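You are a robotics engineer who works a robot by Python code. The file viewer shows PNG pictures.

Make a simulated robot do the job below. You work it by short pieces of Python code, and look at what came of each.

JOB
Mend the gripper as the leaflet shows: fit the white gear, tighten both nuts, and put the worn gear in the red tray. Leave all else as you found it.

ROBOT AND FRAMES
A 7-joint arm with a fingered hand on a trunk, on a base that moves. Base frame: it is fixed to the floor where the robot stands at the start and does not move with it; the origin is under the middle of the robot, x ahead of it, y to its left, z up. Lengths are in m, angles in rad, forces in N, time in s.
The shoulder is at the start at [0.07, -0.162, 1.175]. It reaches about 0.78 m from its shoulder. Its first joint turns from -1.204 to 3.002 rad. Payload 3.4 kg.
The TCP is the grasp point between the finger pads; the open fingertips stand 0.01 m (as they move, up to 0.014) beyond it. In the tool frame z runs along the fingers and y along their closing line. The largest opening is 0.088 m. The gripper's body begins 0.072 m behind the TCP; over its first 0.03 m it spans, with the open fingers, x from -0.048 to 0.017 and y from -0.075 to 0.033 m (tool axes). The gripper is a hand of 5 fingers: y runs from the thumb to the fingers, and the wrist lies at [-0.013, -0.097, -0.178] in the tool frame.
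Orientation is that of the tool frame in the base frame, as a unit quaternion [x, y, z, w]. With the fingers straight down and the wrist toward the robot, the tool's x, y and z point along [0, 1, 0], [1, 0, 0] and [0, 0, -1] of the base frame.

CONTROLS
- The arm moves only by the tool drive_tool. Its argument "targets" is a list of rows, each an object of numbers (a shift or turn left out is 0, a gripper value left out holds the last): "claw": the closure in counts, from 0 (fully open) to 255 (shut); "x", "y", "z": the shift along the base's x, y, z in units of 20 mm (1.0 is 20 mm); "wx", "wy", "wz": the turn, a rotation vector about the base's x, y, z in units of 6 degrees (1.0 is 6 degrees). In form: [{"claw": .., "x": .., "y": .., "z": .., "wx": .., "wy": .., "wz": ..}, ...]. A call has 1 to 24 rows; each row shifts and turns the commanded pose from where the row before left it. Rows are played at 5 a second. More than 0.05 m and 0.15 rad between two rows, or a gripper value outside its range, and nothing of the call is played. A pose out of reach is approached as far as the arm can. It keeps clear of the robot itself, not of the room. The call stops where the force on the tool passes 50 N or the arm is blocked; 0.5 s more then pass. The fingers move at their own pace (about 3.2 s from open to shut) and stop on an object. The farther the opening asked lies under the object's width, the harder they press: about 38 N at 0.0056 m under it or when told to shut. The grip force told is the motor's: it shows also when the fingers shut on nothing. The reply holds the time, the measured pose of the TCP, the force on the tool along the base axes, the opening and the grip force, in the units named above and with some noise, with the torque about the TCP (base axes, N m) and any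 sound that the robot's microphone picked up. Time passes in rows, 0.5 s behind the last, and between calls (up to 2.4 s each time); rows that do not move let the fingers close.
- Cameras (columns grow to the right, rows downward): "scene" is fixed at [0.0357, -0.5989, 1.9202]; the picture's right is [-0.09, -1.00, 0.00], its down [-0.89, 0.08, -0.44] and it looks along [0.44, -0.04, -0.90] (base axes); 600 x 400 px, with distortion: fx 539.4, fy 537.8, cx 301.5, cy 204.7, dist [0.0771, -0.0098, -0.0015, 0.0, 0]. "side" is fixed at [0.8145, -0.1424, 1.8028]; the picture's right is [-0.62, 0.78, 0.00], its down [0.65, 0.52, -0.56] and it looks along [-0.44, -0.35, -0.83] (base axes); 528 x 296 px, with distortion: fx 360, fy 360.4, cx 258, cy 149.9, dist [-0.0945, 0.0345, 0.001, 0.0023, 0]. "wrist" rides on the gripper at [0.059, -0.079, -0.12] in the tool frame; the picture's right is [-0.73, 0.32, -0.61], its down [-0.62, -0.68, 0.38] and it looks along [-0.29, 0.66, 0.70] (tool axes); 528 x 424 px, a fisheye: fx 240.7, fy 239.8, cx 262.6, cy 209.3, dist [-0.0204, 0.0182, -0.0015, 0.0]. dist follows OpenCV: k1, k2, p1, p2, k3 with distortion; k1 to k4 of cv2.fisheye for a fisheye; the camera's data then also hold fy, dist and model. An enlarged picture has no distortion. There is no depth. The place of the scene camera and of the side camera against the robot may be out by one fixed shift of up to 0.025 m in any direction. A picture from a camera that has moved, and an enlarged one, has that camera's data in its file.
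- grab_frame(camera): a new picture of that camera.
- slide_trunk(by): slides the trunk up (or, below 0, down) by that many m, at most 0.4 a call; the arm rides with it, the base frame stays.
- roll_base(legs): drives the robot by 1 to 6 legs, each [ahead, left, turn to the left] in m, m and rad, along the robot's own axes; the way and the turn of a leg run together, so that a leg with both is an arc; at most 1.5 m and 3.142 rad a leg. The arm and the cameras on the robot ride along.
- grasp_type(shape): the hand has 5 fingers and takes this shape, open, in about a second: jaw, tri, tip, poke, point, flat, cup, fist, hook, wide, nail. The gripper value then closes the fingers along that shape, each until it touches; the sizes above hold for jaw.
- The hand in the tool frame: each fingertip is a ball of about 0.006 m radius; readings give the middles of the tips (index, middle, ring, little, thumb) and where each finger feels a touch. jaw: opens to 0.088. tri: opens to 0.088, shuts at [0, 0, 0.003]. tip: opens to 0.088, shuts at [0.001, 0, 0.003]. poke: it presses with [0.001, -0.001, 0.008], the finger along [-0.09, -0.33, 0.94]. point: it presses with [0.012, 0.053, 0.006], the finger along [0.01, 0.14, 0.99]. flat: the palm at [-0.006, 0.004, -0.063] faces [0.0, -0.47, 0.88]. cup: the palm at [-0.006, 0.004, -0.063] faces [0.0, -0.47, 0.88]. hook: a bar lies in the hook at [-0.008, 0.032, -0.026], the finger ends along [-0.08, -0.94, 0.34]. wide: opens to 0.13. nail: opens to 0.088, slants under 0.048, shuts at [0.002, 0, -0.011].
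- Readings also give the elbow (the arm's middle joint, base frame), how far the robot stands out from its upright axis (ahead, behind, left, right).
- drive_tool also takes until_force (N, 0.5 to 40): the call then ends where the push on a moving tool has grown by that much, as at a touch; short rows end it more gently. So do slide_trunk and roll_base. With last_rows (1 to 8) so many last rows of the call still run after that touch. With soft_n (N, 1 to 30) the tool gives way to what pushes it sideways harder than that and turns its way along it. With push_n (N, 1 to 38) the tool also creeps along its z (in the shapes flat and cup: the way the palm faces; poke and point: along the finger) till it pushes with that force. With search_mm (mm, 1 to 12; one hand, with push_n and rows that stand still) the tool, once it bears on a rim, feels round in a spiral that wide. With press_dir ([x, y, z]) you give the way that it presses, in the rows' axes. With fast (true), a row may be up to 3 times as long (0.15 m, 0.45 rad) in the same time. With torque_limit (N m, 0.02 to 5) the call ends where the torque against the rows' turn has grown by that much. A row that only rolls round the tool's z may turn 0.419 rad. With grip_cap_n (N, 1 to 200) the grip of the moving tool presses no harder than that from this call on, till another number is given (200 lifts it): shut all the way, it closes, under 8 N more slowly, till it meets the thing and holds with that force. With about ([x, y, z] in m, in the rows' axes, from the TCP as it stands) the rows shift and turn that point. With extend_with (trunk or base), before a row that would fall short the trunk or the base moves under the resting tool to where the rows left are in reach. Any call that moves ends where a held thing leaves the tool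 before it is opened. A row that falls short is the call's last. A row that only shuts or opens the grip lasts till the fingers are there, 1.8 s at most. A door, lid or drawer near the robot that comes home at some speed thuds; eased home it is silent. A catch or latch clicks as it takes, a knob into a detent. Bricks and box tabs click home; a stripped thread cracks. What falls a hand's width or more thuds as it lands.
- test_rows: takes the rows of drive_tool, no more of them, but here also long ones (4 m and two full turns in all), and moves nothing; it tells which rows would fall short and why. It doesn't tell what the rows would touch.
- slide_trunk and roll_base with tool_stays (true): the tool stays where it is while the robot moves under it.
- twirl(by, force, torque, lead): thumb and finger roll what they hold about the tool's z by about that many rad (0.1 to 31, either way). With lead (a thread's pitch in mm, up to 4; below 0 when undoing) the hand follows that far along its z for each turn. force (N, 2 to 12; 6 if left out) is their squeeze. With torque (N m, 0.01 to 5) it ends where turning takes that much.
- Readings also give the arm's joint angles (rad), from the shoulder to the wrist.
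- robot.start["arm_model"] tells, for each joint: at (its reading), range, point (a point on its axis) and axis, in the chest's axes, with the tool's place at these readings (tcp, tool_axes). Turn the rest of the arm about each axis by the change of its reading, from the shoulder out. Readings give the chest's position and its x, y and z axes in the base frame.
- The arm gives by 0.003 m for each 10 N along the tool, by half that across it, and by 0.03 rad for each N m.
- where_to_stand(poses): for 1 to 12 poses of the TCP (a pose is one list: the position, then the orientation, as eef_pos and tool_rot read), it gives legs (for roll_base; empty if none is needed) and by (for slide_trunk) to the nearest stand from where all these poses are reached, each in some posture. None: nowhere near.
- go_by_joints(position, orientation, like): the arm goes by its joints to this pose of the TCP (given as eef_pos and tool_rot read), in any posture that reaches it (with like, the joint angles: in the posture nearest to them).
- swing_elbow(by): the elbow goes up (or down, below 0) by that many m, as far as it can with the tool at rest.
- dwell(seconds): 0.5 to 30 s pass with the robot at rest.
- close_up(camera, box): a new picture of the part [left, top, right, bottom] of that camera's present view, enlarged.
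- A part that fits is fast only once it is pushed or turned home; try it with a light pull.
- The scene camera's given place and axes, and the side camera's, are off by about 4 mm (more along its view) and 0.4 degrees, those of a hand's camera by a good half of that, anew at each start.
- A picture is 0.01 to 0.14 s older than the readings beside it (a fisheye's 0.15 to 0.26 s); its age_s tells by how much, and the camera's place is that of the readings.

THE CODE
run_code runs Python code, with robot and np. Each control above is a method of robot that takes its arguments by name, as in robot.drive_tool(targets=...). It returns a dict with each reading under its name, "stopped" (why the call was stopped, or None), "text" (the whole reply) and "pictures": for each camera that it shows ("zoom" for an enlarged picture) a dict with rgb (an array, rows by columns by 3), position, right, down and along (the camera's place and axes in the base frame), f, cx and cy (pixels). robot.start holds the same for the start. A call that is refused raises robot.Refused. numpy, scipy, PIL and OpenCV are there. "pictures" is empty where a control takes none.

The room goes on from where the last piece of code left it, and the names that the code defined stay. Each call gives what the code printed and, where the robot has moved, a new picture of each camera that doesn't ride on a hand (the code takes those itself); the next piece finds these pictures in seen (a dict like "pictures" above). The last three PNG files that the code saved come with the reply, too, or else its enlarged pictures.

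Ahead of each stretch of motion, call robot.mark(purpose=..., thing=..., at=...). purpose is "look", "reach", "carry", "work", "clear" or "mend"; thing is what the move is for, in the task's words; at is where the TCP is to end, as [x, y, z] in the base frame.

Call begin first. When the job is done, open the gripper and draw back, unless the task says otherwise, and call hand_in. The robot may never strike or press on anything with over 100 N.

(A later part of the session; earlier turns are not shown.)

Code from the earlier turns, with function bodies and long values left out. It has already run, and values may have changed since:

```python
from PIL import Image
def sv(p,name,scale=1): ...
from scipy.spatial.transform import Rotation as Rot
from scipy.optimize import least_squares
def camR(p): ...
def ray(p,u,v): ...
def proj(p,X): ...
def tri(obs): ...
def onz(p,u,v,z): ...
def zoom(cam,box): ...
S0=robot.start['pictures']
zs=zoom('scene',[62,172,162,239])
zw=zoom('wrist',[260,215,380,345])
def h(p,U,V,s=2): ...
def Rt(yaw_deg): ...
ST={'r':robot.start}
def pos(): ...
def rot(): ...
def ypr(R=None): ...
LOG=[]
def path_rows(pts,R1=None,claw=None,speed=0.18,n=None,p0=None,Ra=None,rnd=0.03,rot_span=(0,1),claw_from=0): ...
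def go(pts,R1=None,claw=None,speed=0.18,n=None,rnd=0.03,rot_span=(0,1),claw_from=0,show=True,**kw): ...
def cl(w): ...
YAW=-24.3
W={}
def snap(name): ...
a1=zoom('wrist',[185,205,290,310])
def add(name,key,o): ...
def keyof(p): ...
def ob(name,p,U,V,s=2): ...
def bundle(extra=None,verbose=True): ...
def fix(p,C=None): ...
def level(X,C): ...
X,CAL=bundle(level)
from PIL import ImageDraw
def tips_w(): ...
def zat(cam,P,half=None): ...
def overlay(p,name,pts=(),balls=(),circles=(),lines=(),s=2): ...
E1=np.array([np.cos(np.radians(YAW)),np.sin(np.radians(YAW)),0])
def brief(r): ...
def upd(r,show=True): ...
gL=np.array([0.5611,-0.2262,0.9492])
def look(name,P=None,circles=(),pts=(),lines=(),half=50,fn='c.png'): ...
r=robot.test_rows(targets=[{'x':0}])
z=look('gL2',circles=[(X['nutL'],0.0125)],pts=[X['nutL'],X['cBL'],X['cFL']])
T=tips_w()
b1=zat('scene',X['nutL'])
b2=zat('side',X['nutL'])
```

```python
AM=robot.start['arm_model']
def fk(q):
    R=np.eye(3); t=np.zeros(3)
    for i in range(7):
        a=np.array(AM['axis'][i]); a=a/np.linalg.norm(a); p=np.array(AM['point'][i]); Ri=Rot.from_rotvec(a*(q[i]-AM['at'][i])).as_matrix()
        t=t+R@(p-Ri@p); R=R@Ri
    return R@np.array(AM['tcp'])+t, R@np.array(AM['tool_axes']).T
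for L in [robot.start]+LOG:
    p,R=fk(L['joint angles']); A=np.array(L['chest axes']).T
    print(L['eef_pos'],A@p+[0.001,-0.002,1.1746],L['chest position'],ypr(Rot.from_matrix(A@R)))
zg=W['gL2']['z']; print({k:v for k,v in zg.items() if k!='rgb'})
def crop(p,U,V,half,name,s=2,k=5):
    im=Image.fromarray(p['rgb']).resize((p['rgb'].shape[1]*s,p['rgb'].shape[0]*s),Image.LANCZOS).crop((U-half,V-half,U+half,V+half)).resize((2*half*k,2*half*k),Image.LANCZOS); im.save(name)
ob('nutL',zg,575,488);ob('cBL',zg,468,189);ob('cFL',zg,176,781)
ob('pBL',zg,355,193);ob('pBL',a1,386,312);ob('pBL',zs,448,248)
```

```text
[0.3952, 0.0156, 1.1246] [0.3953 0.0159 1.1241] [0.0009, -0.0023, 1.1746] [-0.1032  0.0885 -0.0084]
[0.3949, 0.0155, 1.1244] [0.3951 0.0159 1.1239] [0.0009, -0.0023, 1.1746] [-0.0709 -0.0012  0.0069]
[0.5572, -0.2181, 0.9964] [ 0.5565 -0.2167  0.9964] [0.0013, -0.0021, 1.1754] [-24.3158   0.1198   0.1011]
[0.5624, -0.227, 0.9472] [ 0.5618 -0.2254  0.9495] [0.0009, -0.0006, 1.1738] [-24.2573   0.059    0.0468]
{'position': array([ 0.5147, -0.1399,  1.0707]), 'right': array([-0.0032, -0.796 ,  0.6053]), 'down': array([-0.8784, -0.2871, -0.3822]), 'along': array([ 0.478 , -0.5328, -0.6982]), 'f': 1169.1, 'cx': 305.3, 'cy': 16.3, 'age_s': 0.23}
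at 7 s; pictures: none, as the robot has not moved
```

```python
X,CAL=bundle(level)
RM=Rot.from_matrix(np.stack([W['start']['rot'].inv().as_matrix()@camR(zw),W['n1']['rot'].inv().as_matrix()@camR(a1),W['gL2']['rot'].inv().as_matrix()@camR(zg)])).mean()
PM=np.array([0.0595,-0.0792,-0.1212])
def toolof(p):
    R=Rot.from_matrix(camR(p))*RM.inv(); return np.array(p['position'])-R.apply(PM),R
for p in (zw,a1,zg):
    P,R=toolof(p); print(P,ypr(R))
P,R=toolof(zg); print('nut in tool',R.inv().apply(X['nutL']-P))
for p,uv,tp in((a1,(822,184),W['n1']['tips'][0]),(zg,(637,226),W['gL2']['tips'][0])):
    P,R=toolof(p); Tw=P+R.apply(tp); o,d=ray(*h(fix(p),*uv)); e=(o+d*((Tw-o)@d))-Tw; print('tip seen - read',R.inv().apply(e), R.inv().apply(onz(*h(fix(p),*uv),Tw[2])-Tw))
```

```text
bBL [ 0.9537 -0.1352  0.8609] +- [0.0025 0.0018 0.002 ]
bFL [ 0.6645 -0.0049  0.8609] +- [0.0019 0.0016 0.002 ]
bFR [ 0.5912 -0.1667  0.8609] +- [0.0015 0.0014 0.002 ]
cBL [ 0.5877 -0.2267  0.9381] +- [0.0015 0.0013 0.0017]
cBR [ 0.5354 -0.3423  0.9381] +- [0.0014 0.0013 0.0017]
cFL [ 0.5427 -0.2064  0.938 ] +- [0.0014 0.0013 0.0017]
cFR [ 0.4906 -0.3219  0.938 ] +- [0.0014 0.0013 0.0017]
gear [ 0.6442 -0.1563  0.8824] +- [0.0017 0.0014 0.0019]
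nutL [ 0.5611 -0.2264  0.9519] +- [0.0014 0.0013 0.0017]
nutR [ 0.5174 -0.3222  0.9522] +- [0.0014 0.0013 0.0017]
pBL [ 0.5982 -0.2319  0.9128] +- [0.0015 0.0013 0.0018]
pBR [ 0.5462 -0.3467  0.9128] +- [0.0015 0.0014 0.0017]
pFL [ 0.5113 -0.1925  0.9128] +- [0.0014 0.0013 0.0017]
pFR [ 0.4594 -0.3072  0.9129] +- [0.0013 0.0013 0.0017]
standBL [ 0.4377 -0.5814  0.857 ] +- [0.0017 0.002  0.003 ]
standFL [ 0.348  -0.5392  0.8569] +- [0.0015 0.0018 0.0024]
standbolt [ 0.3991 -0.547   0.8571] +- [0.0015 0.0019 0.0024]
tBL [ 1.0019 -0.1529  0.8519] +- [0.0027 0.0019 0.0023]
scene [ 0.0027  0.0015  0.0026 -0.0025  0.0031 -0.004 ]
side [-0.0028 -0.002  -0.0021 -0.0001 -0.0007  0.0006]
w0.3173_0.0748_1.2459 [-0.     -0.      0.     -0.0002 -0.0003 -0.0001]
w0.5090_-0.1311_1.1172 [ 0.0002 -0.0004  0.0001 -0.0003  0.0001  0.0007]
w0.5147_-0.1399_1.0707 [-0.0002  0.0004 -0.0002  0.0006 -0.0001 -0.0007]
mount [-0.0005 -0.     -0.0003  0.0017  0.0011  0.0011]
shift [-0.0004 -0.0051  0.0042]
rms 0.4572967012267886 [('cFL', 'w0.5090_-0.1311_1.1172', array([2.5, 0.1]))]
[0.3963 0.0154 1.1245] [0.0068 0.1003 0.0225]
[ 0.5567 -0.2178  0.996 ] [-24.3296  -0.017    0.0692]
[ 0.5622 -0.2266  0.9493] [-24.3202   0.1092   0.0327]
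nut in tool [-0.0003 -0.0011 -0.0026]
tip seen - read [-0.0001  0.0002 -0.0002] [-0.0002  0.0003 -0.    ]
tip seen - read [ 0.0004 -0.0001  0.0003] [ 0.0005 -0.0004  0.    ]
at 7 s; pictures: none, as the robot has not moved
```

```python
def pose():
    return toolof(robot.grab_frame(camera='wrist')['pictures']['wrist'])
def upd(r,show=True):
    if 'eef_pos' in r: ST['r']=r
    ST['P'],ST['R']=pose()
    LOG.append({k:v for k,v in r.items() if k!='pictures'})
    if show: brief(r); print('   POSE',pos())
    return r
def pos(): return ST['P'].copy()
def rot(): return ST['R']
ST['P'],ST['R']=pose()
robot.mark(purpose='work',thing='left nut',at=list(pos()+[0,0,0.006]))
upd(robot.twirl(by=-6.28,lead=-1.0,force=8))
z=look('t1',circles=[(X['nutL'],0.0125)],pts=[X['nutL'],X['cBL'],X['cFL']])
```

```text
t: 62.2 | eef_pos: [0.5629, -0.2276, 0.9496] | tool_rot: [0.84, 0.542, -0.01, 0.001] | wrist_force: [0.7, -0.1, 0.3] | mean force: [-0.02, 0.14, -0.55] | torque: [-0.01, -0.03, 0.0] | opening: 0.0316 | grasp_force: 0.1 | fingertips: [[0.0005, 0.0218, 0.0036], [-0.0069, -0.0029, -0.041], [-0.0202, -0.0058, -0.0477], [-0.0303, -0.0071, -0.0539], [-0.0008, -0.0231, 0.0029]] | joint angles: [1.89, 0.787, -2.194, 1.78, -2.126, 1.1, -1.517] | fingers rolled: -6.283 | strokes: 6 | ypr [-24.28   0.35  -1.05]
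   POSE [ 0.5629 -0.2272  0.9502]
cam in tool [ 0.0595 -0.0792 -0.1212]
at 62 s; pictures: scene, side, c.png
```

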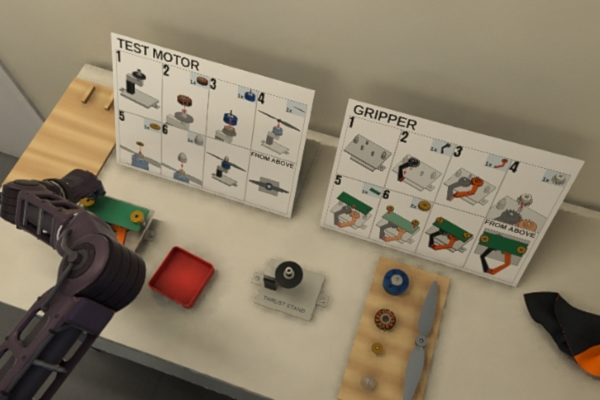

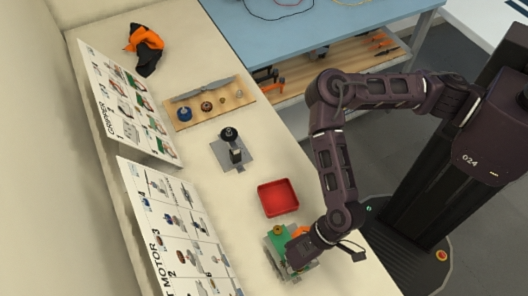

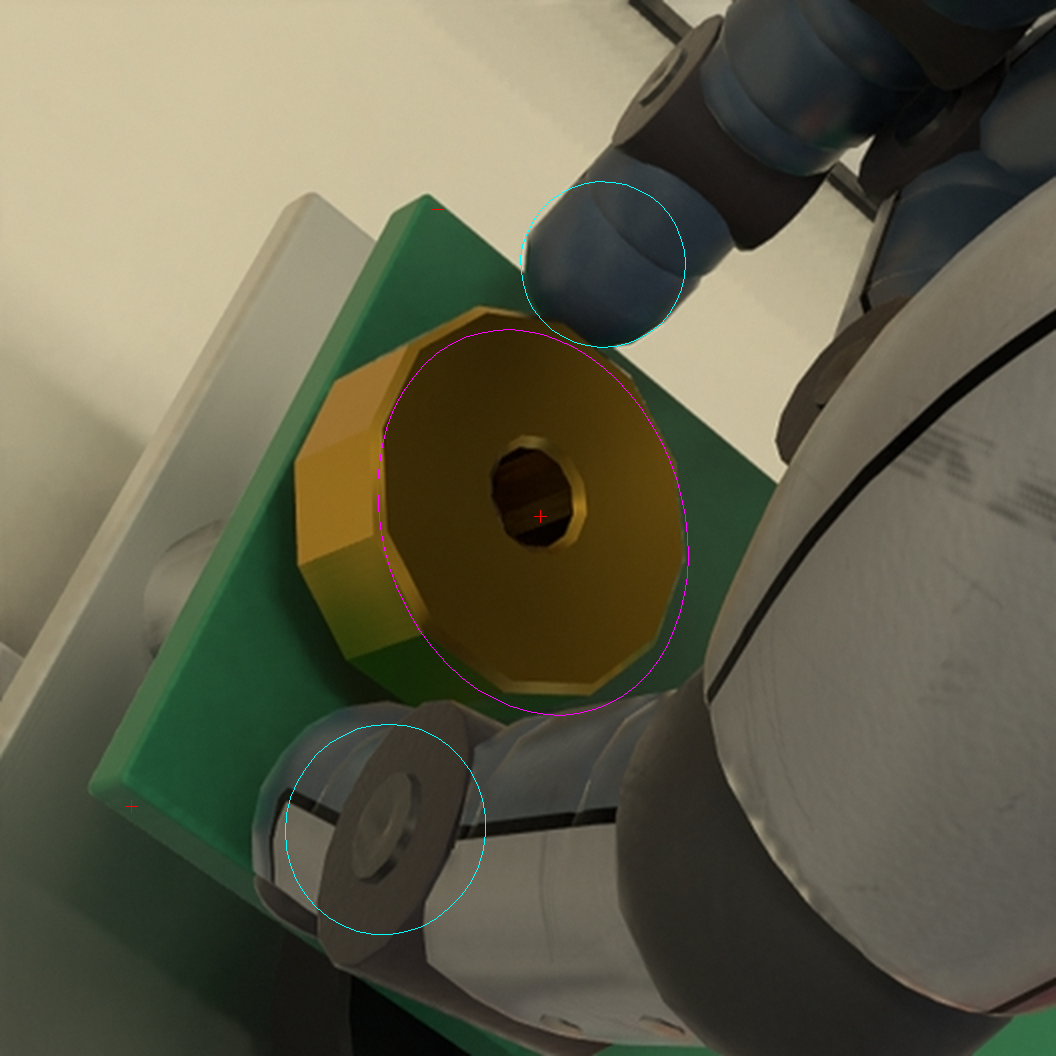

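```python
b3=zat('scene',X['nutL'])
def side_by(ps,box,name,k=6):
    ims=[Image.fromarray(p['rgb']).crop(box).resize(((box[2]-box[0])*k,(box[3]-box[1])*k),Image.BICUBIC) for p in ps]
    im=Image.new('RGB',(sum(i.width for i in ims),ims[0].height)); x=0
    for i in ims: im.paste(i,(x,0)); x+=i.width
    im.save(name)
side_by([b1,b3],(255,170,355,260),'a.png')
print(proj(fix(b3),[X['nutL'],X['nutL']+[0,0,0.001]]))
print(proj(fix(z),[X['cBL'],X['cFL'],X['pBL'],X['nutL']])*2+.5)
```

```text
[[299.1448 198.1757]
 [298.1203 196.8607]]
[[437.0766 209.6513]
 [131.7907 806.3142]
 [322.5789 207.4586]
 [540.0236 516.9419]]
at 62 s; pictures: a.png
```

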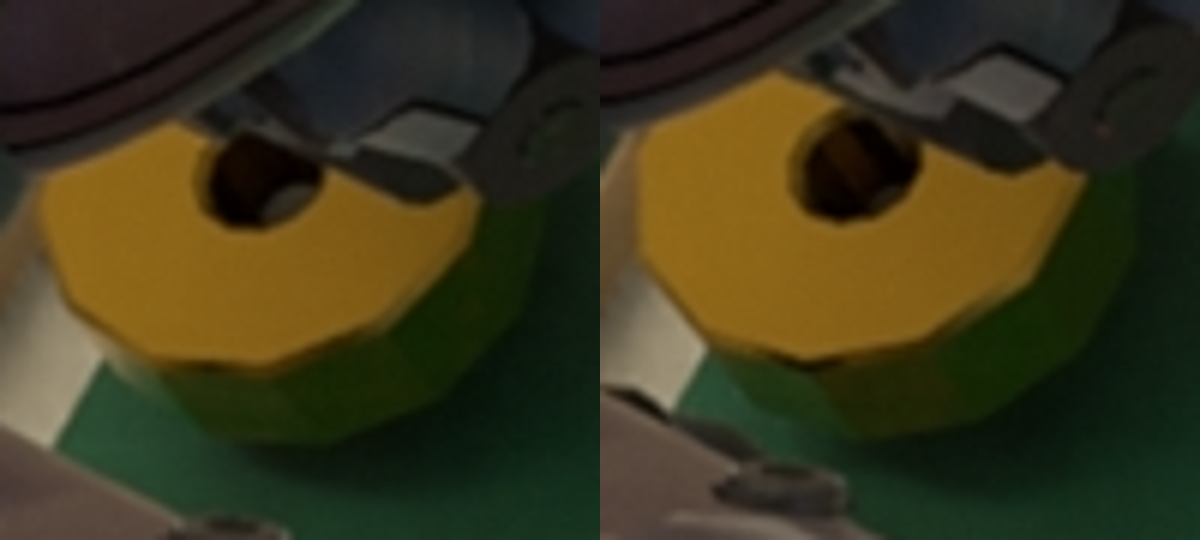

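```python
upd(robot.twirl(by=-22,lead=-1.0,force=6))
z=look('t2',circles=[(X['nutL'],0.0125)],pts=[X['nutL'],X['cBL'],X['cFL']])
b4=zat('scene',X['nutL']);side_by([b1,b4],(255,160,355,260),'a.png')
```

```text
t: 125.6 | eef_pos: [0.5631, -0.2288, 0.9519] | tool_rot: [0.671, 0.741, -0.016, -0.001] | wrist_force: [0.9, -0.6, 0.4] | mean force: [-0.14, -0.21, -0.43] | torque: [0.01, 0.0, -0.02] | opening: 0.0291 | grasp_force: 0.1 | fingertips: [[0.0009, 0.0211, 0.0048], [-0.0069, -0.0023, -0.0422], [-0.0213, -0.0065, -0.0469], [-0.0312, -0.0074, -0.0522], [-0.0008, -0.0231, 0.0029]] | joint angles: [1.881, 0.911, -2.164, 1.745, -1.986, 0.777, -2.18] | fingers rolled: -7.854 | strokes: 8 | ypr [ 5.64  1.39 -1.16]
   POSE [ 0.5639 -0.2288  0.9519]
cam in tool [ 0.0595 -0.0792 -0.1212]
at 126 s; pictures: scene, side, c.png, a.png
```

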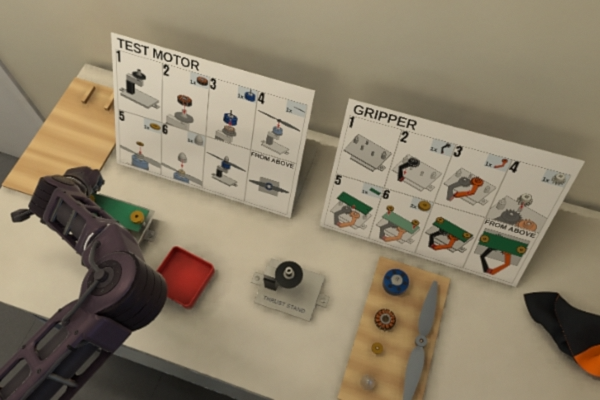

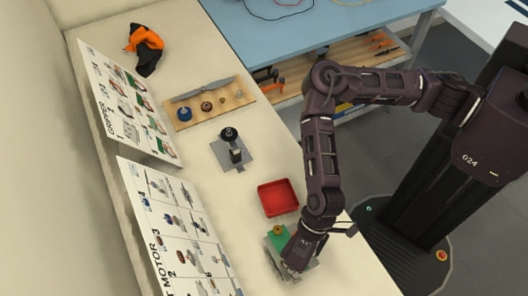

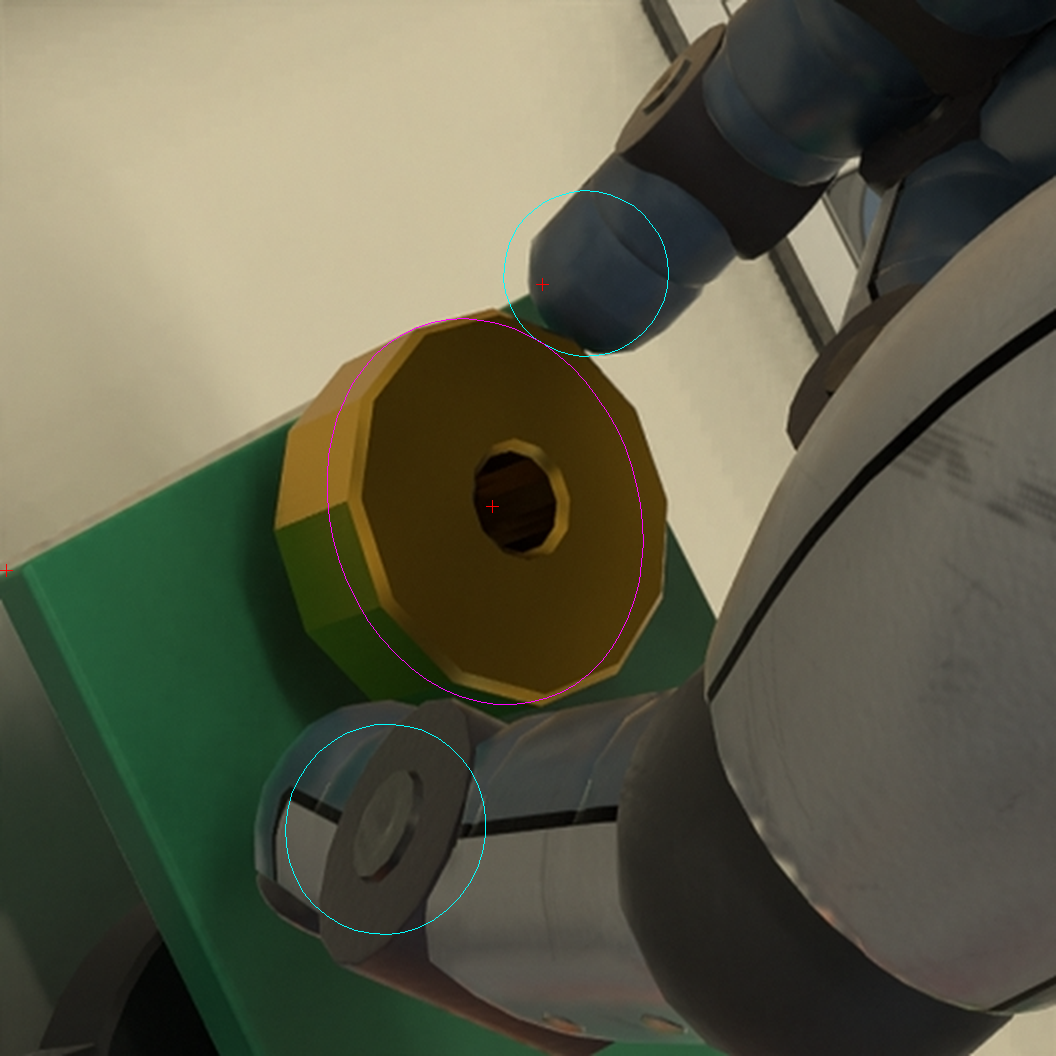

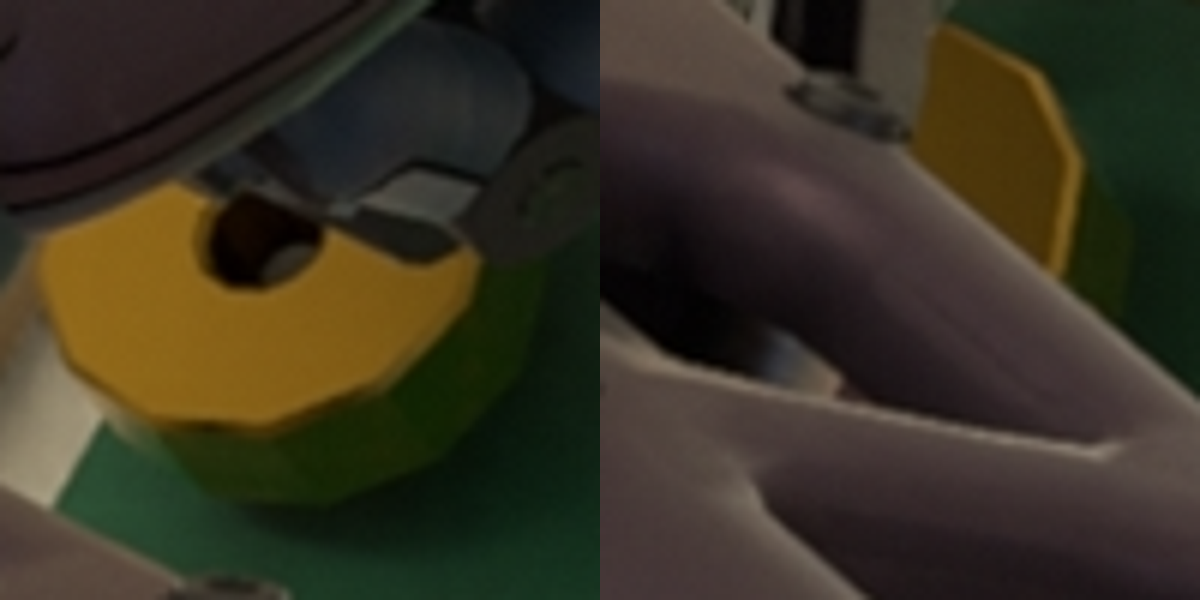

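```python
print(LOG[-1]); print(); print(LOG[-2])
```

```text
{'stopped': None, 'text': 't: 125.6\neef_pos: [0.5631, -0.2288, 0.9519]\ntool_rot: [0.671, 0.741, -0.016, -0.001]\nwrist_force: [0.9, -0.6, 0.4]\nmean force: [-0.14, -0.21, -0.43]\ntorque: [0.01, 0.0, -0.02]\nopening: 0.0291\ngrasp_force: 0.1\nshape: tip\nfingertips: [[0.0009, 0.0211, 0.0048], [-0.0069, -0.0023, -0.0422], [-0.0213, -0.0065, -0.0469], [-0.0312, -0.0074, -0.0522], [-0.0008, -0.0231, 0.0029]]\njoint angles: [1.881, 0.911, -2.164, 1.745, -1.986, 0.777, -2.18]\nelbow: [0.2723, -0.3891, 1.2198]\ntrunk travel left (down, up): [-0.661, 0.279]\nrobot x, y, heading: [0.001, -0.0035, -0.004]\nstands out: [0.604, 0.261, 0.261, 0.469]\nchest position: [0.0008, -0.0008, 1.1743]\nchest axes: [[1.0, 0.0, -0.0008], [0.0, 1.0, 0.0019], [0.0008, -0.0019, 1.0]]\nfingers rolled: -7.854\nstrokes: 8', 't': 125.6, 'eef_pos': [0.5631, -0.2288, 0.9519], 'tool_rot': [0.671, 0.741, -0.016, -0.001], 'wrist_force': [0.9, -0.6, 0.4], 'mean force': [-0.14, -0.21, -0.43], 'torque': [0.01, 0.0, -0.02], 'opening': 0.0291, 'grasp_force': 0.1, 'shape': 'tip', 'fingertips': [[0.0009, 0.0211, 0.0048], [-0.0069, -0.0023, -0.0422], [-0.0213, -0.0065, -0.0469], [-0.0312, -0.0074, -0.0522], [-0.0008, -0.0231, 0.0029]], 'joint angles': [1.881, 0.911, -2.164, 1.745, -1.986, 0.777, -2.18], 'elbow': [0.2723, -0.3891, 1.2198], 'trunk travel left (down, up)': [-0.661, 0.279], 'robot x, y, heading': [0.001, -0.0035, -0.004], 'stands out': [0.604, 0.261, 0.261, 0.469], 'chest position': [0.0008, -0.0008, 1.1743], 'chest axes': [[1.0, 0.0, -0.0008], [0.0, 1.0, 0.0019], [0.0008, -0.0019, 1.0]], 'fingers rolled': -7.854, 'strokes': 8}

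{'stopped': None, 'text': 't: 62.2\neef_pos: [0.5629, -0.2276, 0.9496]\ntool_rot: [0.84, 0.542, -0.01, 0.001]\nwrist_force: [0.7, -0.1, 0.3]\nmean force: [-0.02, 0.14, -0.55]\ntorque: [-0.01, -0.03, 0.0]\nopening: 0.0316\ngrasp_force: 0.1\nshape: tip\nfingertips: [[0.0005, 0.0218, 0.0036], [-0.0069, -0.0029, -0.041], [-0.0202, -0.0058, -0.0477], [-0.0303, -0.0071, -0.0539], [-0.0008, -0.0231, 0.0029]]\njoint angles: [1.89, 0.787, -2.194, 1.78, -2.126, 1.1, -1.517]\nelbow: [0.2976, -0.3639, 1.2333]\ntrunk travel left (down, up): [-0.661, 0.279]\nrobot x, y, heading: [0.001, -0.0035, -0.004]\nstands out: [0.605, 0.261, 0.261, 0.442]\nchest position: [0.0009, -0.0006, 1.1743]\nchest axes: [[1.0, 0.0, -0.0009], [0.0, 1.0, 0.0018], [0.0009, -0.0018, 1.0]]\nfingers rolled: -6.283\nstrokes: 6', 't': 62.2, 'eef_pos': [0.5629, -0.2276, 0.9496], 'tool_rot': [0.84, 0.542, -0.01, 0.001], 'wrist_force': [0.7, -0.1, 0.3], 'mean force': [-0.02, 0.14, -0.55], 'torque': [-0.01, -0.03, 0.0], 'opening': 0.0316, 'grasp_force': 0.1, 'shape': 'tip', 'fingertips': [[0.0005, 0.0218, 0.0036], [-0.0069, -0.0029, -0.041], [-0.0202, -0.0058, -0.0477], [-0.0303, -0.0071, -0.0539], [-0.0008, -0.0231, 0.0029]], 'joint angles': [1.89, 0.787, -2.194, 1.78, -2.126, 1.1, -1.517], 'elbow': [0.2976, -0.3639, 1.2333], 'trunk travel left (down, up)': [-0.661, 0.279], 'robot x, y, heading': [0.001, -0.0035, -0.004], 'stands out': [0.605, 0.261, 0.261, 0.442], 'chest position': [0.0009, -0.0006, 1.1743], 'chest axes': [[1.0, 0.0, -0.0009], [0.0, 1.0, 0.0018], [0.0009, -0.0018, 1.0]], 'fingers rolled': -6.283, 'strokes': 6}
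at 126 s; pictures: none, as the robot has not moved
```

```python
def ngon_fit(p,uvs,r=None,c0=None,s=2,tilt=False):
    """uvs: dict index->(U,V) of consecutive 12-gon vertices, clockwise in the picture"""
    q=fix(p); ks=np.array(list(uvs)); UV=(np.array([uvs[k] for k in ks])+.5)/s-.5
    c0=np.array(c0); v=onz(q,*UV[0],c0[2])-c0; a0=np.arctan2(v[1],v[0])+ks[0]*np.pi/6
    def f(x):
        a=x[3]-ks*np.pi/6; rr=r or x[4]
        L=rr*np.stack([np.cos(a),np.sin(a),0*a],1)
        if tilt: L=Rot.from_rotvec([x[5],x[6],0]).apply(L)
        return np.r_[(proj(q,x[:3]+L)-UV).ravel(),(x[2]-c0[2])*(1e5 if r is None else 0),x[4:]*1e-3]
    s_=least_squares(f,np.r_[c0,a0,0.012,0,0],x_scale=[1e-3]*3+[.1,1e-3,.1,.1]); return s_.x,np.sqrt((s_.fun**2).mean())
z2_=W['t2']['z']
v_g={0:(416,470),1:(432,377),2:(485,320),3:(557,313),8:(658,665),9:(583,681),10:(501,650),11:(440,572)}
v_2={0:(361,497),1:(373,401),2:(421,334),3:(494,317),8:(617,664),9:(541,693),10:(458,671),11:(391,598)}
xg,e=ngon_fit(zg,v_g,None,X['nutL']); print(xg,e)
x2,e=ngon_fit(z2_,v_2,xg[4],X['nutL']); print(x2,e, rot().inv().apply(x2[:3]-pos()))
c=onz(*h(fix(z2_),521,498),0.9541); print(c,rot().inv().apply(c-pos()))
```

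```text
[ 0.5609 -0.2261  0.9519  1.6513  0.0122  0.      0.    ] 0.7518957340862503
[ 0.5617 -0.2269  0.9537  2.2781  0.      0.      0.    ] 0.6672830447392517 [ 0.002  -0.0021 -0.0019]
[ 0.5616 -0.2269  0.9541] [ 0.002  -0.0021 -0.0022]
at 126 s; pictures: none, as the robot has not moved
```

```python
robot.mark(purpose='work',thing='left nut',at=[0.5616,-0.2268,0.955])
go([[0.5616,-0.2268,0.9517]],Rt(YAW),claw=cl(0.034),n=6)
if np.linalg.norm(pos()[:2]-[0.5616,-0.2268])<0.0016 and np.abs(ypr()[1:]).max()<0.8:
    upd(robot.twirl(by=-6.28,lead=-1.0,force=6))
z=look('t3',circles=[(X['nutL'],0.0125)],pts=[X['nutL'],X['cBL'],X['cFL']])
```

```text
t: 127.2 | eef_pos: [0.5598, -0.2268, 0.9522] | tool_rot: [0.839, 0.544, 0.0, -0.001] | wrist_force: [-0.2, -0.4, 0.9] | torque: [-0.02, 0.0, -0.02] | opening: 0.0321 | grasp_force: 0.1 | fingertips: [[0.0001, 0.0233, 0.0048], [-0.0075, -0.0026, -0.04], [-0.0213, -0.0065, -0.0469], [-0.0315, -0.007, -0.0519], [-0.0008, -0.0231, 0.0029]] | joint angles: [1.84, 0.827, -2.107, 1.806, -2.164, 1.138, -1.532] | ypr [-24.11  -0.08  -0.03]
   POSE [ 0.5603 -0.2258  0.9526]
cam in tool [ 0.0595 -0.0792 -0.1212]
at 127 s; pictures: scene, side, c.png
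```

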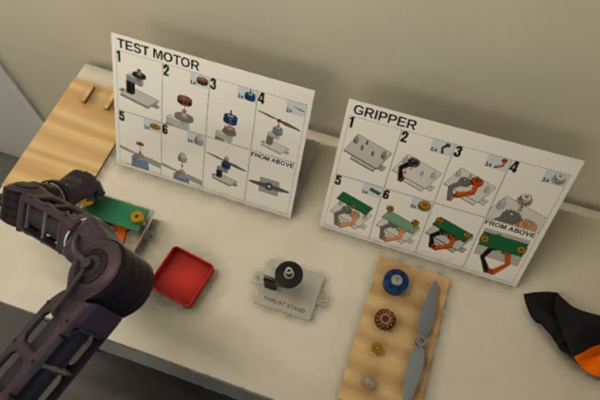

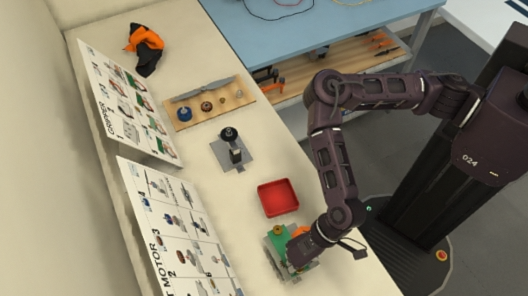

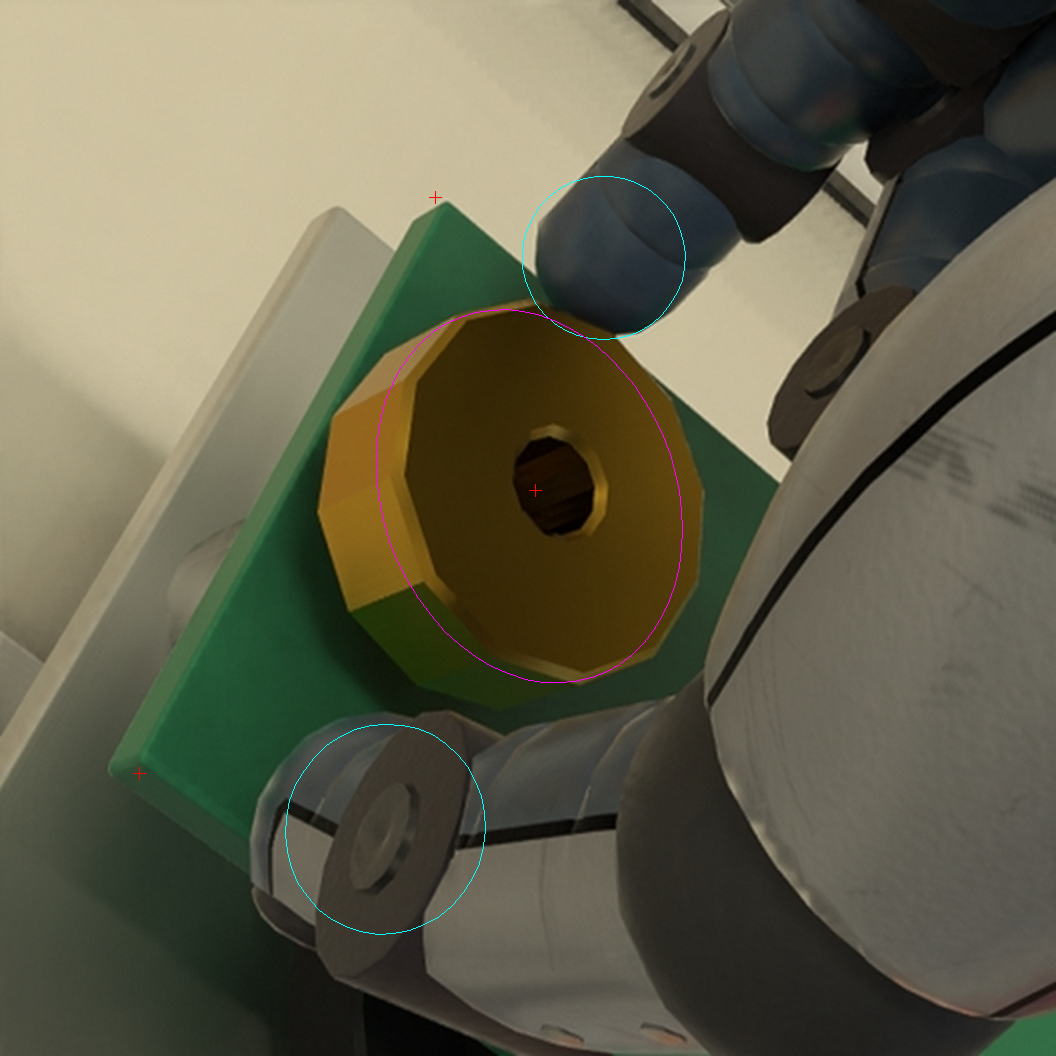

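```python
upd(robot.twirl(by=-6.28,lead=-1.0,force=6))
z=look('t4',circles=[(X['nutL'],0.0125)],pts=[X['nutL'],X['cBL'],X['cFL']])
b4=zat('scene',X['nutL']);side_by([b1,b4],(255,160,355,260),'a.png')
```

```text
t: 179.6 | eef_pos: [0.5627, -0.2286, 0.9644] | tool_rot: [0.84, 0.543, 0.002, 0.004] | wrist_force: [0.0, 0.0, 0.9] | torque: [0.01, -0.01, 0.05] | opening: 0.0002 | grasp_force: 3.0 | fingertips: [[0.0005, 0.0036, 0.0028], [-0.0072, -0.0032, -0.0388], [-0.0207, -0.0059, -0.045], [-0.0296, -0.007, -0.052], [0.0, -0.0065, 0.003]] | joint angles: [1.89, 0.82, -2.138, 1.803, -2.138, 1.131, -1.538] | fingers rolled: -6.283 | strokes: 7 | stopped: the grip shut on nothing | ypr [-24.17  -0.63  -0.02]
   POSE [ 0.564  -0.2281  0.965 ]
cam in tool [ 0.0595 -0.0792 -0.1212]
at 180 s; pictures: scene, side, c.png, a.png
```

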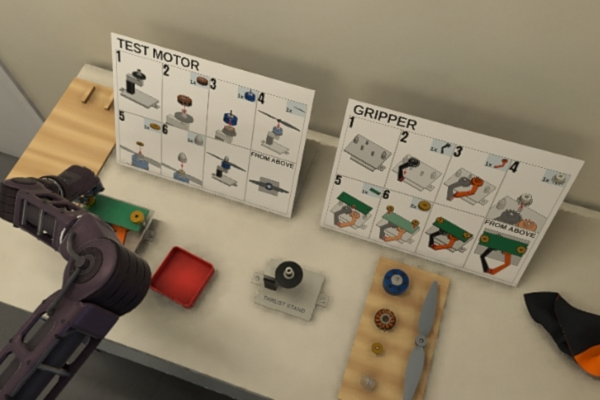

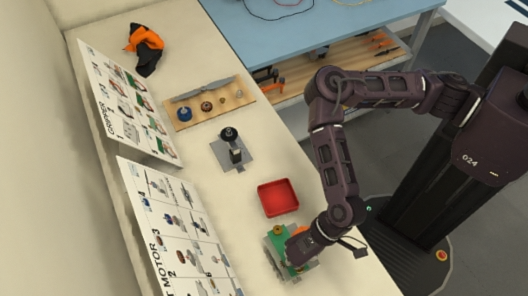

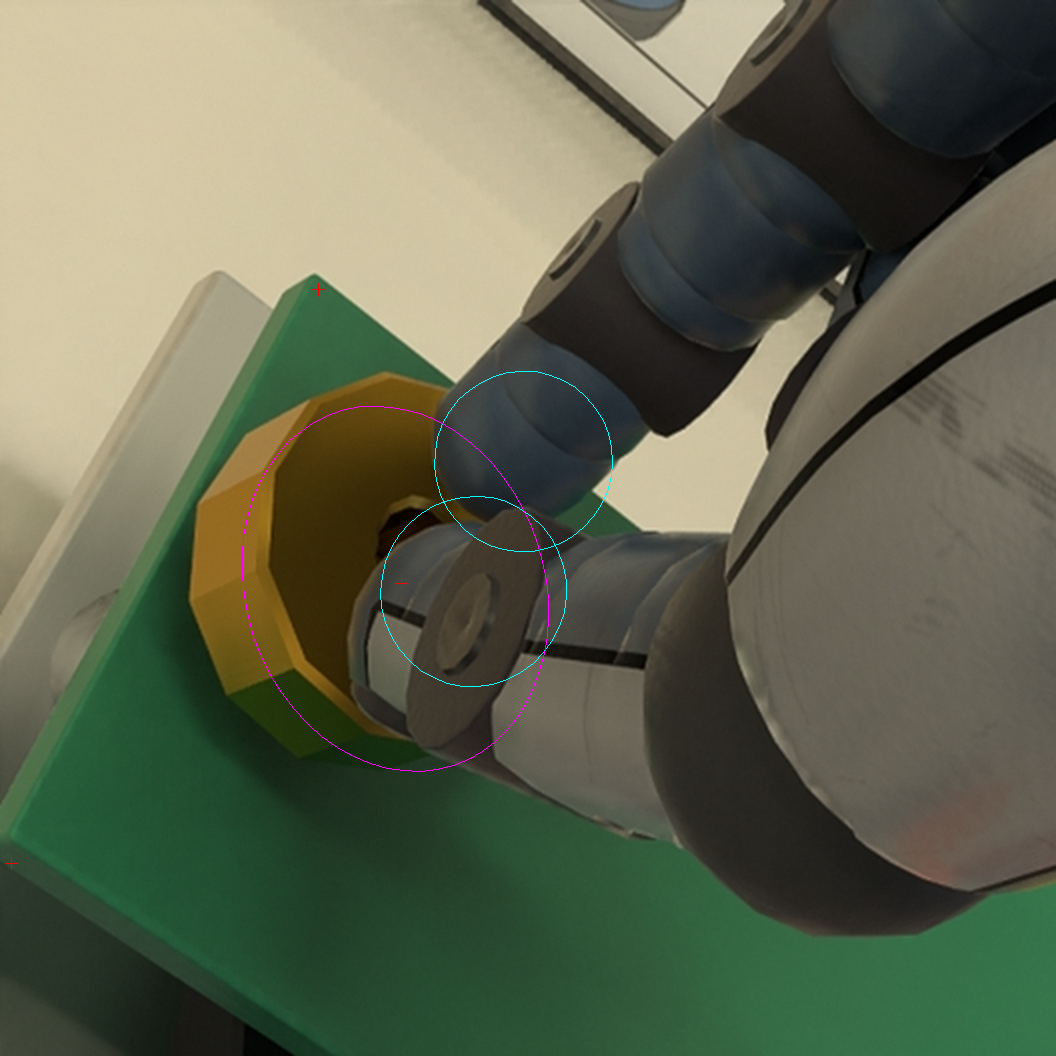

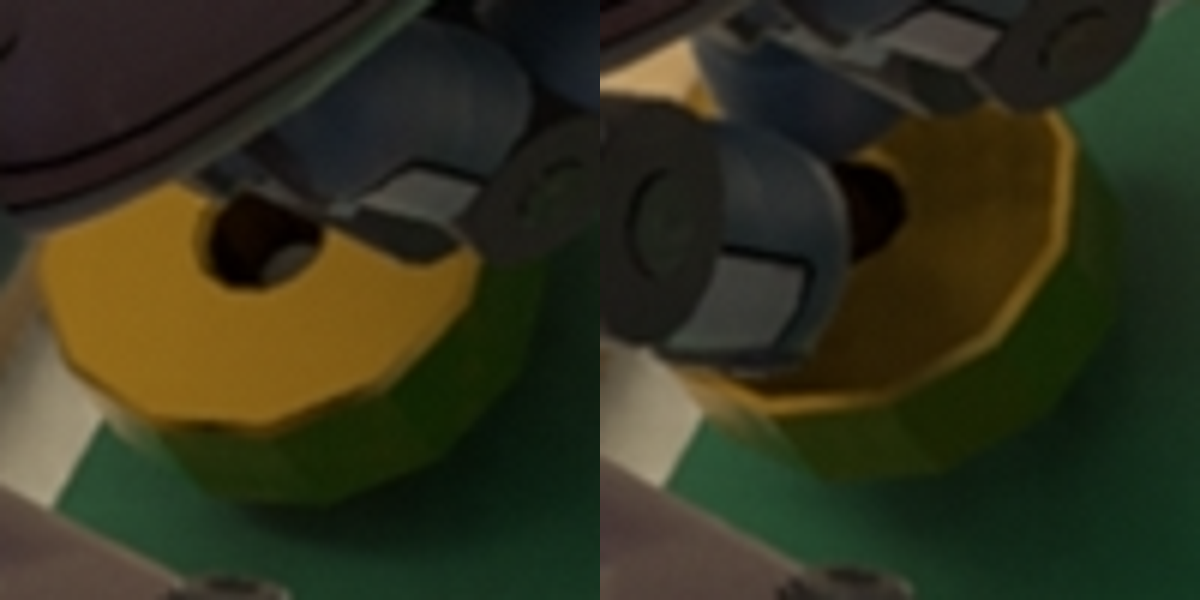

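```python
robot.mark(purpose='mend',thing='left nut',at=[0.5612,-0.2266,0.9515])
upd(robot.drive_tool(targets=[{'claw':cl(0.036)}]))
if ST['r']['opening']>0.032:
    go([[0.5612,-0.2266,0.9515]],Rt(YAW),n=4)
z=look('t5',circles=[(X['nutL']+[0,0,0.003],0.0122)],pts=[X['nutL']+[0,0,0.003],X['cBL'],X['cFL']])
```

```text
t: 180.8 | eef_pos: [0.5627, -0.2287, 0.9643] | tool_rot: [0.84, 0.543, 0.002, 0.004] | wrist_force: [-0.1, 0.3, -0.6] | mean force: [-0.01, -0.01, -0.04] | torque: [-0.02, 0.01, 0.0] | opening: 0.0339 | grasp_force: 0.0 | fingertips: [[-0.0002, 0.0245, 0.0041], [-0.0072, -0.0032, -0.0388], [-0.0207, -0.0059, -0.045], [-0.0296, -0.007, -0.052], [-0.0003, -0.0249, 0.0034]] | joint angles: [1.89, 0.82, -2.138, 1.803, -2.138, 1.131, -1.538] | ypr [-24.18  -0.62  -0.03]
   POSE [ 0.564  -0.2282  0.9649]
t: 182.0 | eef_pos: [0.5613, -0.2266, 0.9499] | tool_rot: [0.84, 0.543, -0.001, 0.0] | wrist_force: [0.8, 0.2, -0.4] | torque: [-0.02, -0.04, -0.01] | opening: 0.0339 | grasp_force: 0.0 | fingertips: [[-0.0002, 0.0245, 0.0041], [-0.0072, -0.0032, -0.0388], [-0.0207, -0.0059, -0.045], [-0.0296, -0.007, -0.052], [-0.0003, -0.0249, 0.0034]] | joint angles: [1.861, 0.815, -2.142, 1.801, -2.157, 1.121, -1.517] | ypr [-24.24   0.02  -0.15]
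   POSE [ 0.5611 -0.2259  0.9512]
cam in tool [ 0.0595 -0.0792 -0.1212]
at 182 s; pictures: scene, side, c.png
```

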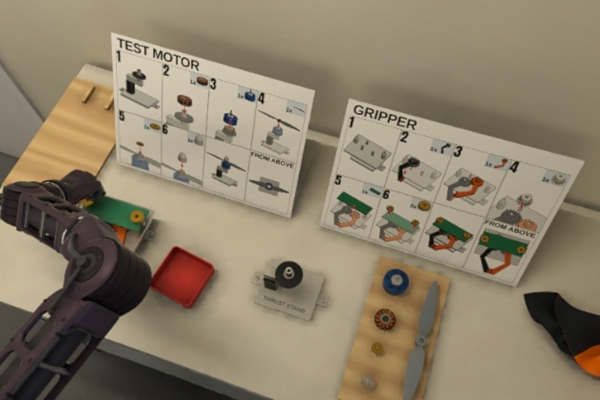

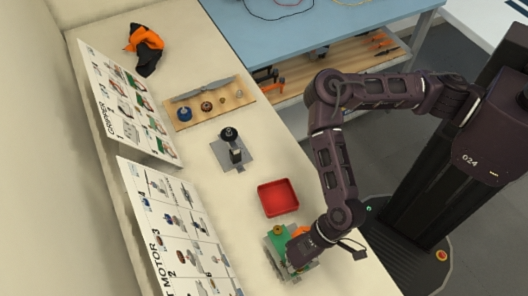

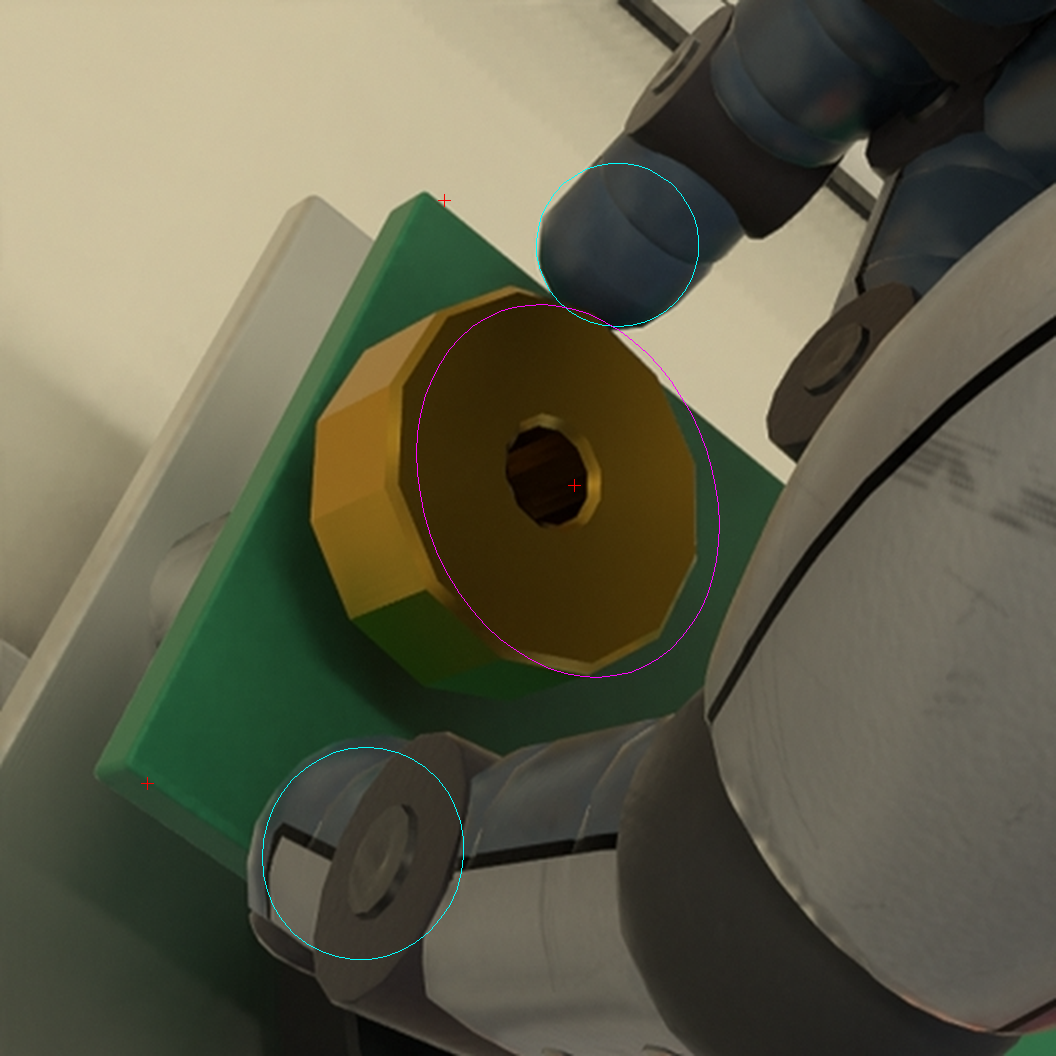

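```python
def loc(p,feats,s=2,sig=0.001):
    q=fix(p); 
    def f(x):
        r=[]
        for n,uv in feats.items():
            Pn=X[n] if isinstance(n,str) else np.array(n)
            r+=list((proj(q,Pn-x)[0]-((np.array(uv)+.5)/s-.5))/1.0)
        return np.r_[r,x/sig]
    s_=least_squares(f,np.zeros(3),x_scale=1e-3); return s_.x,np.abs(s_.fun[:-3]).max()
FE={'gL2':dict(cBL=(468,189),cFL=(176,781),pBL=(355,193)),'t1':dict(cBL=(428,194),cFL=(124,779),pBL=(314,192)),'t3':dict(cBL=(447,201),cFL=(142,762),pBL=(338,206)),'t4':dict(cBL=(315,273),cFL=(13,838),pBL=(222,270)),'t5':dict(cBL=(426,191),cFL=(129,766),pBL=(317,195))}
def fkw(L):
    p,R=fk(L['joint angles']); A=np.array(L['chest axes']).T; return A@p+[0.001,-0.002,1.1746],Rot.from_matrix(A@R)
ts={'gL2':6.6,'t1':62.2,'t3':127.2,'t4':179.6,'t5':182.0}
for k,fe in FE.items():
    p=W[k]['z']; d,e=loc(p,fe); P,R=toolof(p); L=[l for l in LOG if l.get('t')==ts[k]][0]
    if keyof(p) in CAL: d=d+CAL[keyof(p)][:3]
    Rc=camR(p)
    print(k,'true-cam',(d*1000).round(1),round(e,1),' fk-cam',((fkw(L)[0]-P)*1000).round(1),' eef-cam',((np.array(L['eef_pos'])-P)*1000).round(1),L['chest position'],ypr(R).round(2),ypr(fkw(L)[1]).round(2))
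v={0:(398,483),1:(406,385),2:(453,321),3:(522,297),9:(587,660),10:(506,640),11:(437,577)}
x2,e=ngon_fit(W['t5']['z'],v,xg[4],X['nutL']); print(x2,e, rot().inv().apply(x2[:3]-pos()))
```

```text
gL2 true-cam [-0.2  0.5 -0. ] 1.2  fk-cam [-0.4  1.1  0.1]  eef-cam [ 0.2 -0.4 -2.1] [0.0009, -0.0006, 1.1738] [-24.32   0.11   0.03] [-24.26   0.06   0.05]
t1 true-cam [-1.6 -0.3  0.9] 0.7  fk-cam [-1.3 -0.2 -0.4]  eef-cam [-0.  -0.4 -0.6] [0.0009, -0.0006, 1.1743] [-24.28   0.35  -1.05] [-24.35   0.5   -1.17]
t3 true-cam [-0.7  1.2  0.9] 4.1  fk-cam [-0.8  0.8 -0.1]  eef-cam [-0.5 -1.  -0.4] [0.0009, -0.0006, 1.1743] [-24.11  -0.08  -0.03] [-23.95  -0.01  -0.05]
t4 true-cam [-1.6 -0.   0.5] 0.9  fk-cam [-1.2  0.7  0.3]  eef-cam [-1.3 -0.5 -0.6] [0.0008, -0.0006, 1.1743] [-24.17  -0.63  -0.02] [-24.09  -0.65  -0.12]
t5 true-cam [-1.1 -0.7  1.4] 0.5  fk-cam [-0.7  0.2  0.7]  eef-cam [ 0.2 -0.7 -1.3] [0.0008, -0.0007, 1.1743] [-24.24   0.02  -0.15] [-24.17  -0.08  -0.14]
[ 0.5629 -0.2271  0.9516  1.8012  0.      0.      0.    ] 0.5943653487598908 [-0.0003  0.0021 -0.0003]
at 182 s; pictures: none, as the robot has not moved
```

```python
def pose():
    Pc,Rc=toolof(robot.grab_frame(camera='wrist')['pictures']['wrist']); Pf,Rf=fkw(ST['r'])
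    ST['Pc'],ST['Rc']=Pc,Rc
    return 0.5*(Pf+[0.0006,-0.0007,0])+0.3*Pc+0.2*(np.array(ST['r']['eef_pos'])+[0,0,0.0007]), Rot.concatenate([Rc,Rf]).mean()
def look(name,P=None,circles=(),pts=(),lines=(),half=50,fn='c.png',balls=False):
    P=ST['Pc'] if P is None else P
    z=zat('wrist',P,half); W[name]=dict(z=z,pos=pos(),rot=rot(),tips=np.array(ST['r']['fingertips']))
    T=ST['Pc']+ST['Rc'].apply(np.array(ST['r']['fingertips']))
    overlay(z,fn,pts=pts,balls=[T[0],T[4]] if balls else (),circles=circles,lines=lines); return z
robot.mark(purpose='work',thing='left nut',at=[0.5612,-0.2266,0.956])
upd(robot.twirl(by=-6.28,lead=-1.0,force=10))
z=look('t6',balls=True)
b4=zat('scene',X['nutL']);side_by([b1,b4],(255,160,355,260),'a.png')
```

```text
t: 225.5 | eef_pos: [0.5624, -0.227, 0.9588] | tool_rot: [0.674, 0.739, 0.003, 0.002] | wrist_force: [-0.5, 0.1, -0.7] | torque: [-0.01, 0.02, -0.01] | opening: 0.018 | grasp_force: 10.1 | fingertips: [[0.0004, 0.0153, 0.0039], [-0.0071, -0.0015, -0.0486], [-0.0212, -0.0039, -0.0551], [-0.0309, -0.0046, -0.0588], [0.0006, -0.017, 0.0016]] | touch: [[0.0007, 0.0119, 0.0044], -, -, -, [0.001, -0.0133, 0.0027]] | joint angles: [1.897, 0.932, -2.168, 1.773, -2.018, 0.761, -2.143] | fingers rolled: -5.76 | strokes: 6 | stopped: it has come off its thread and is still held | ypr [ 5.36 -0.36 -0.18]
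   POSE [ 0.5626 -0.2274  0.959 ]
at 226 s; pictures: scene, side, c.png, a.png
```

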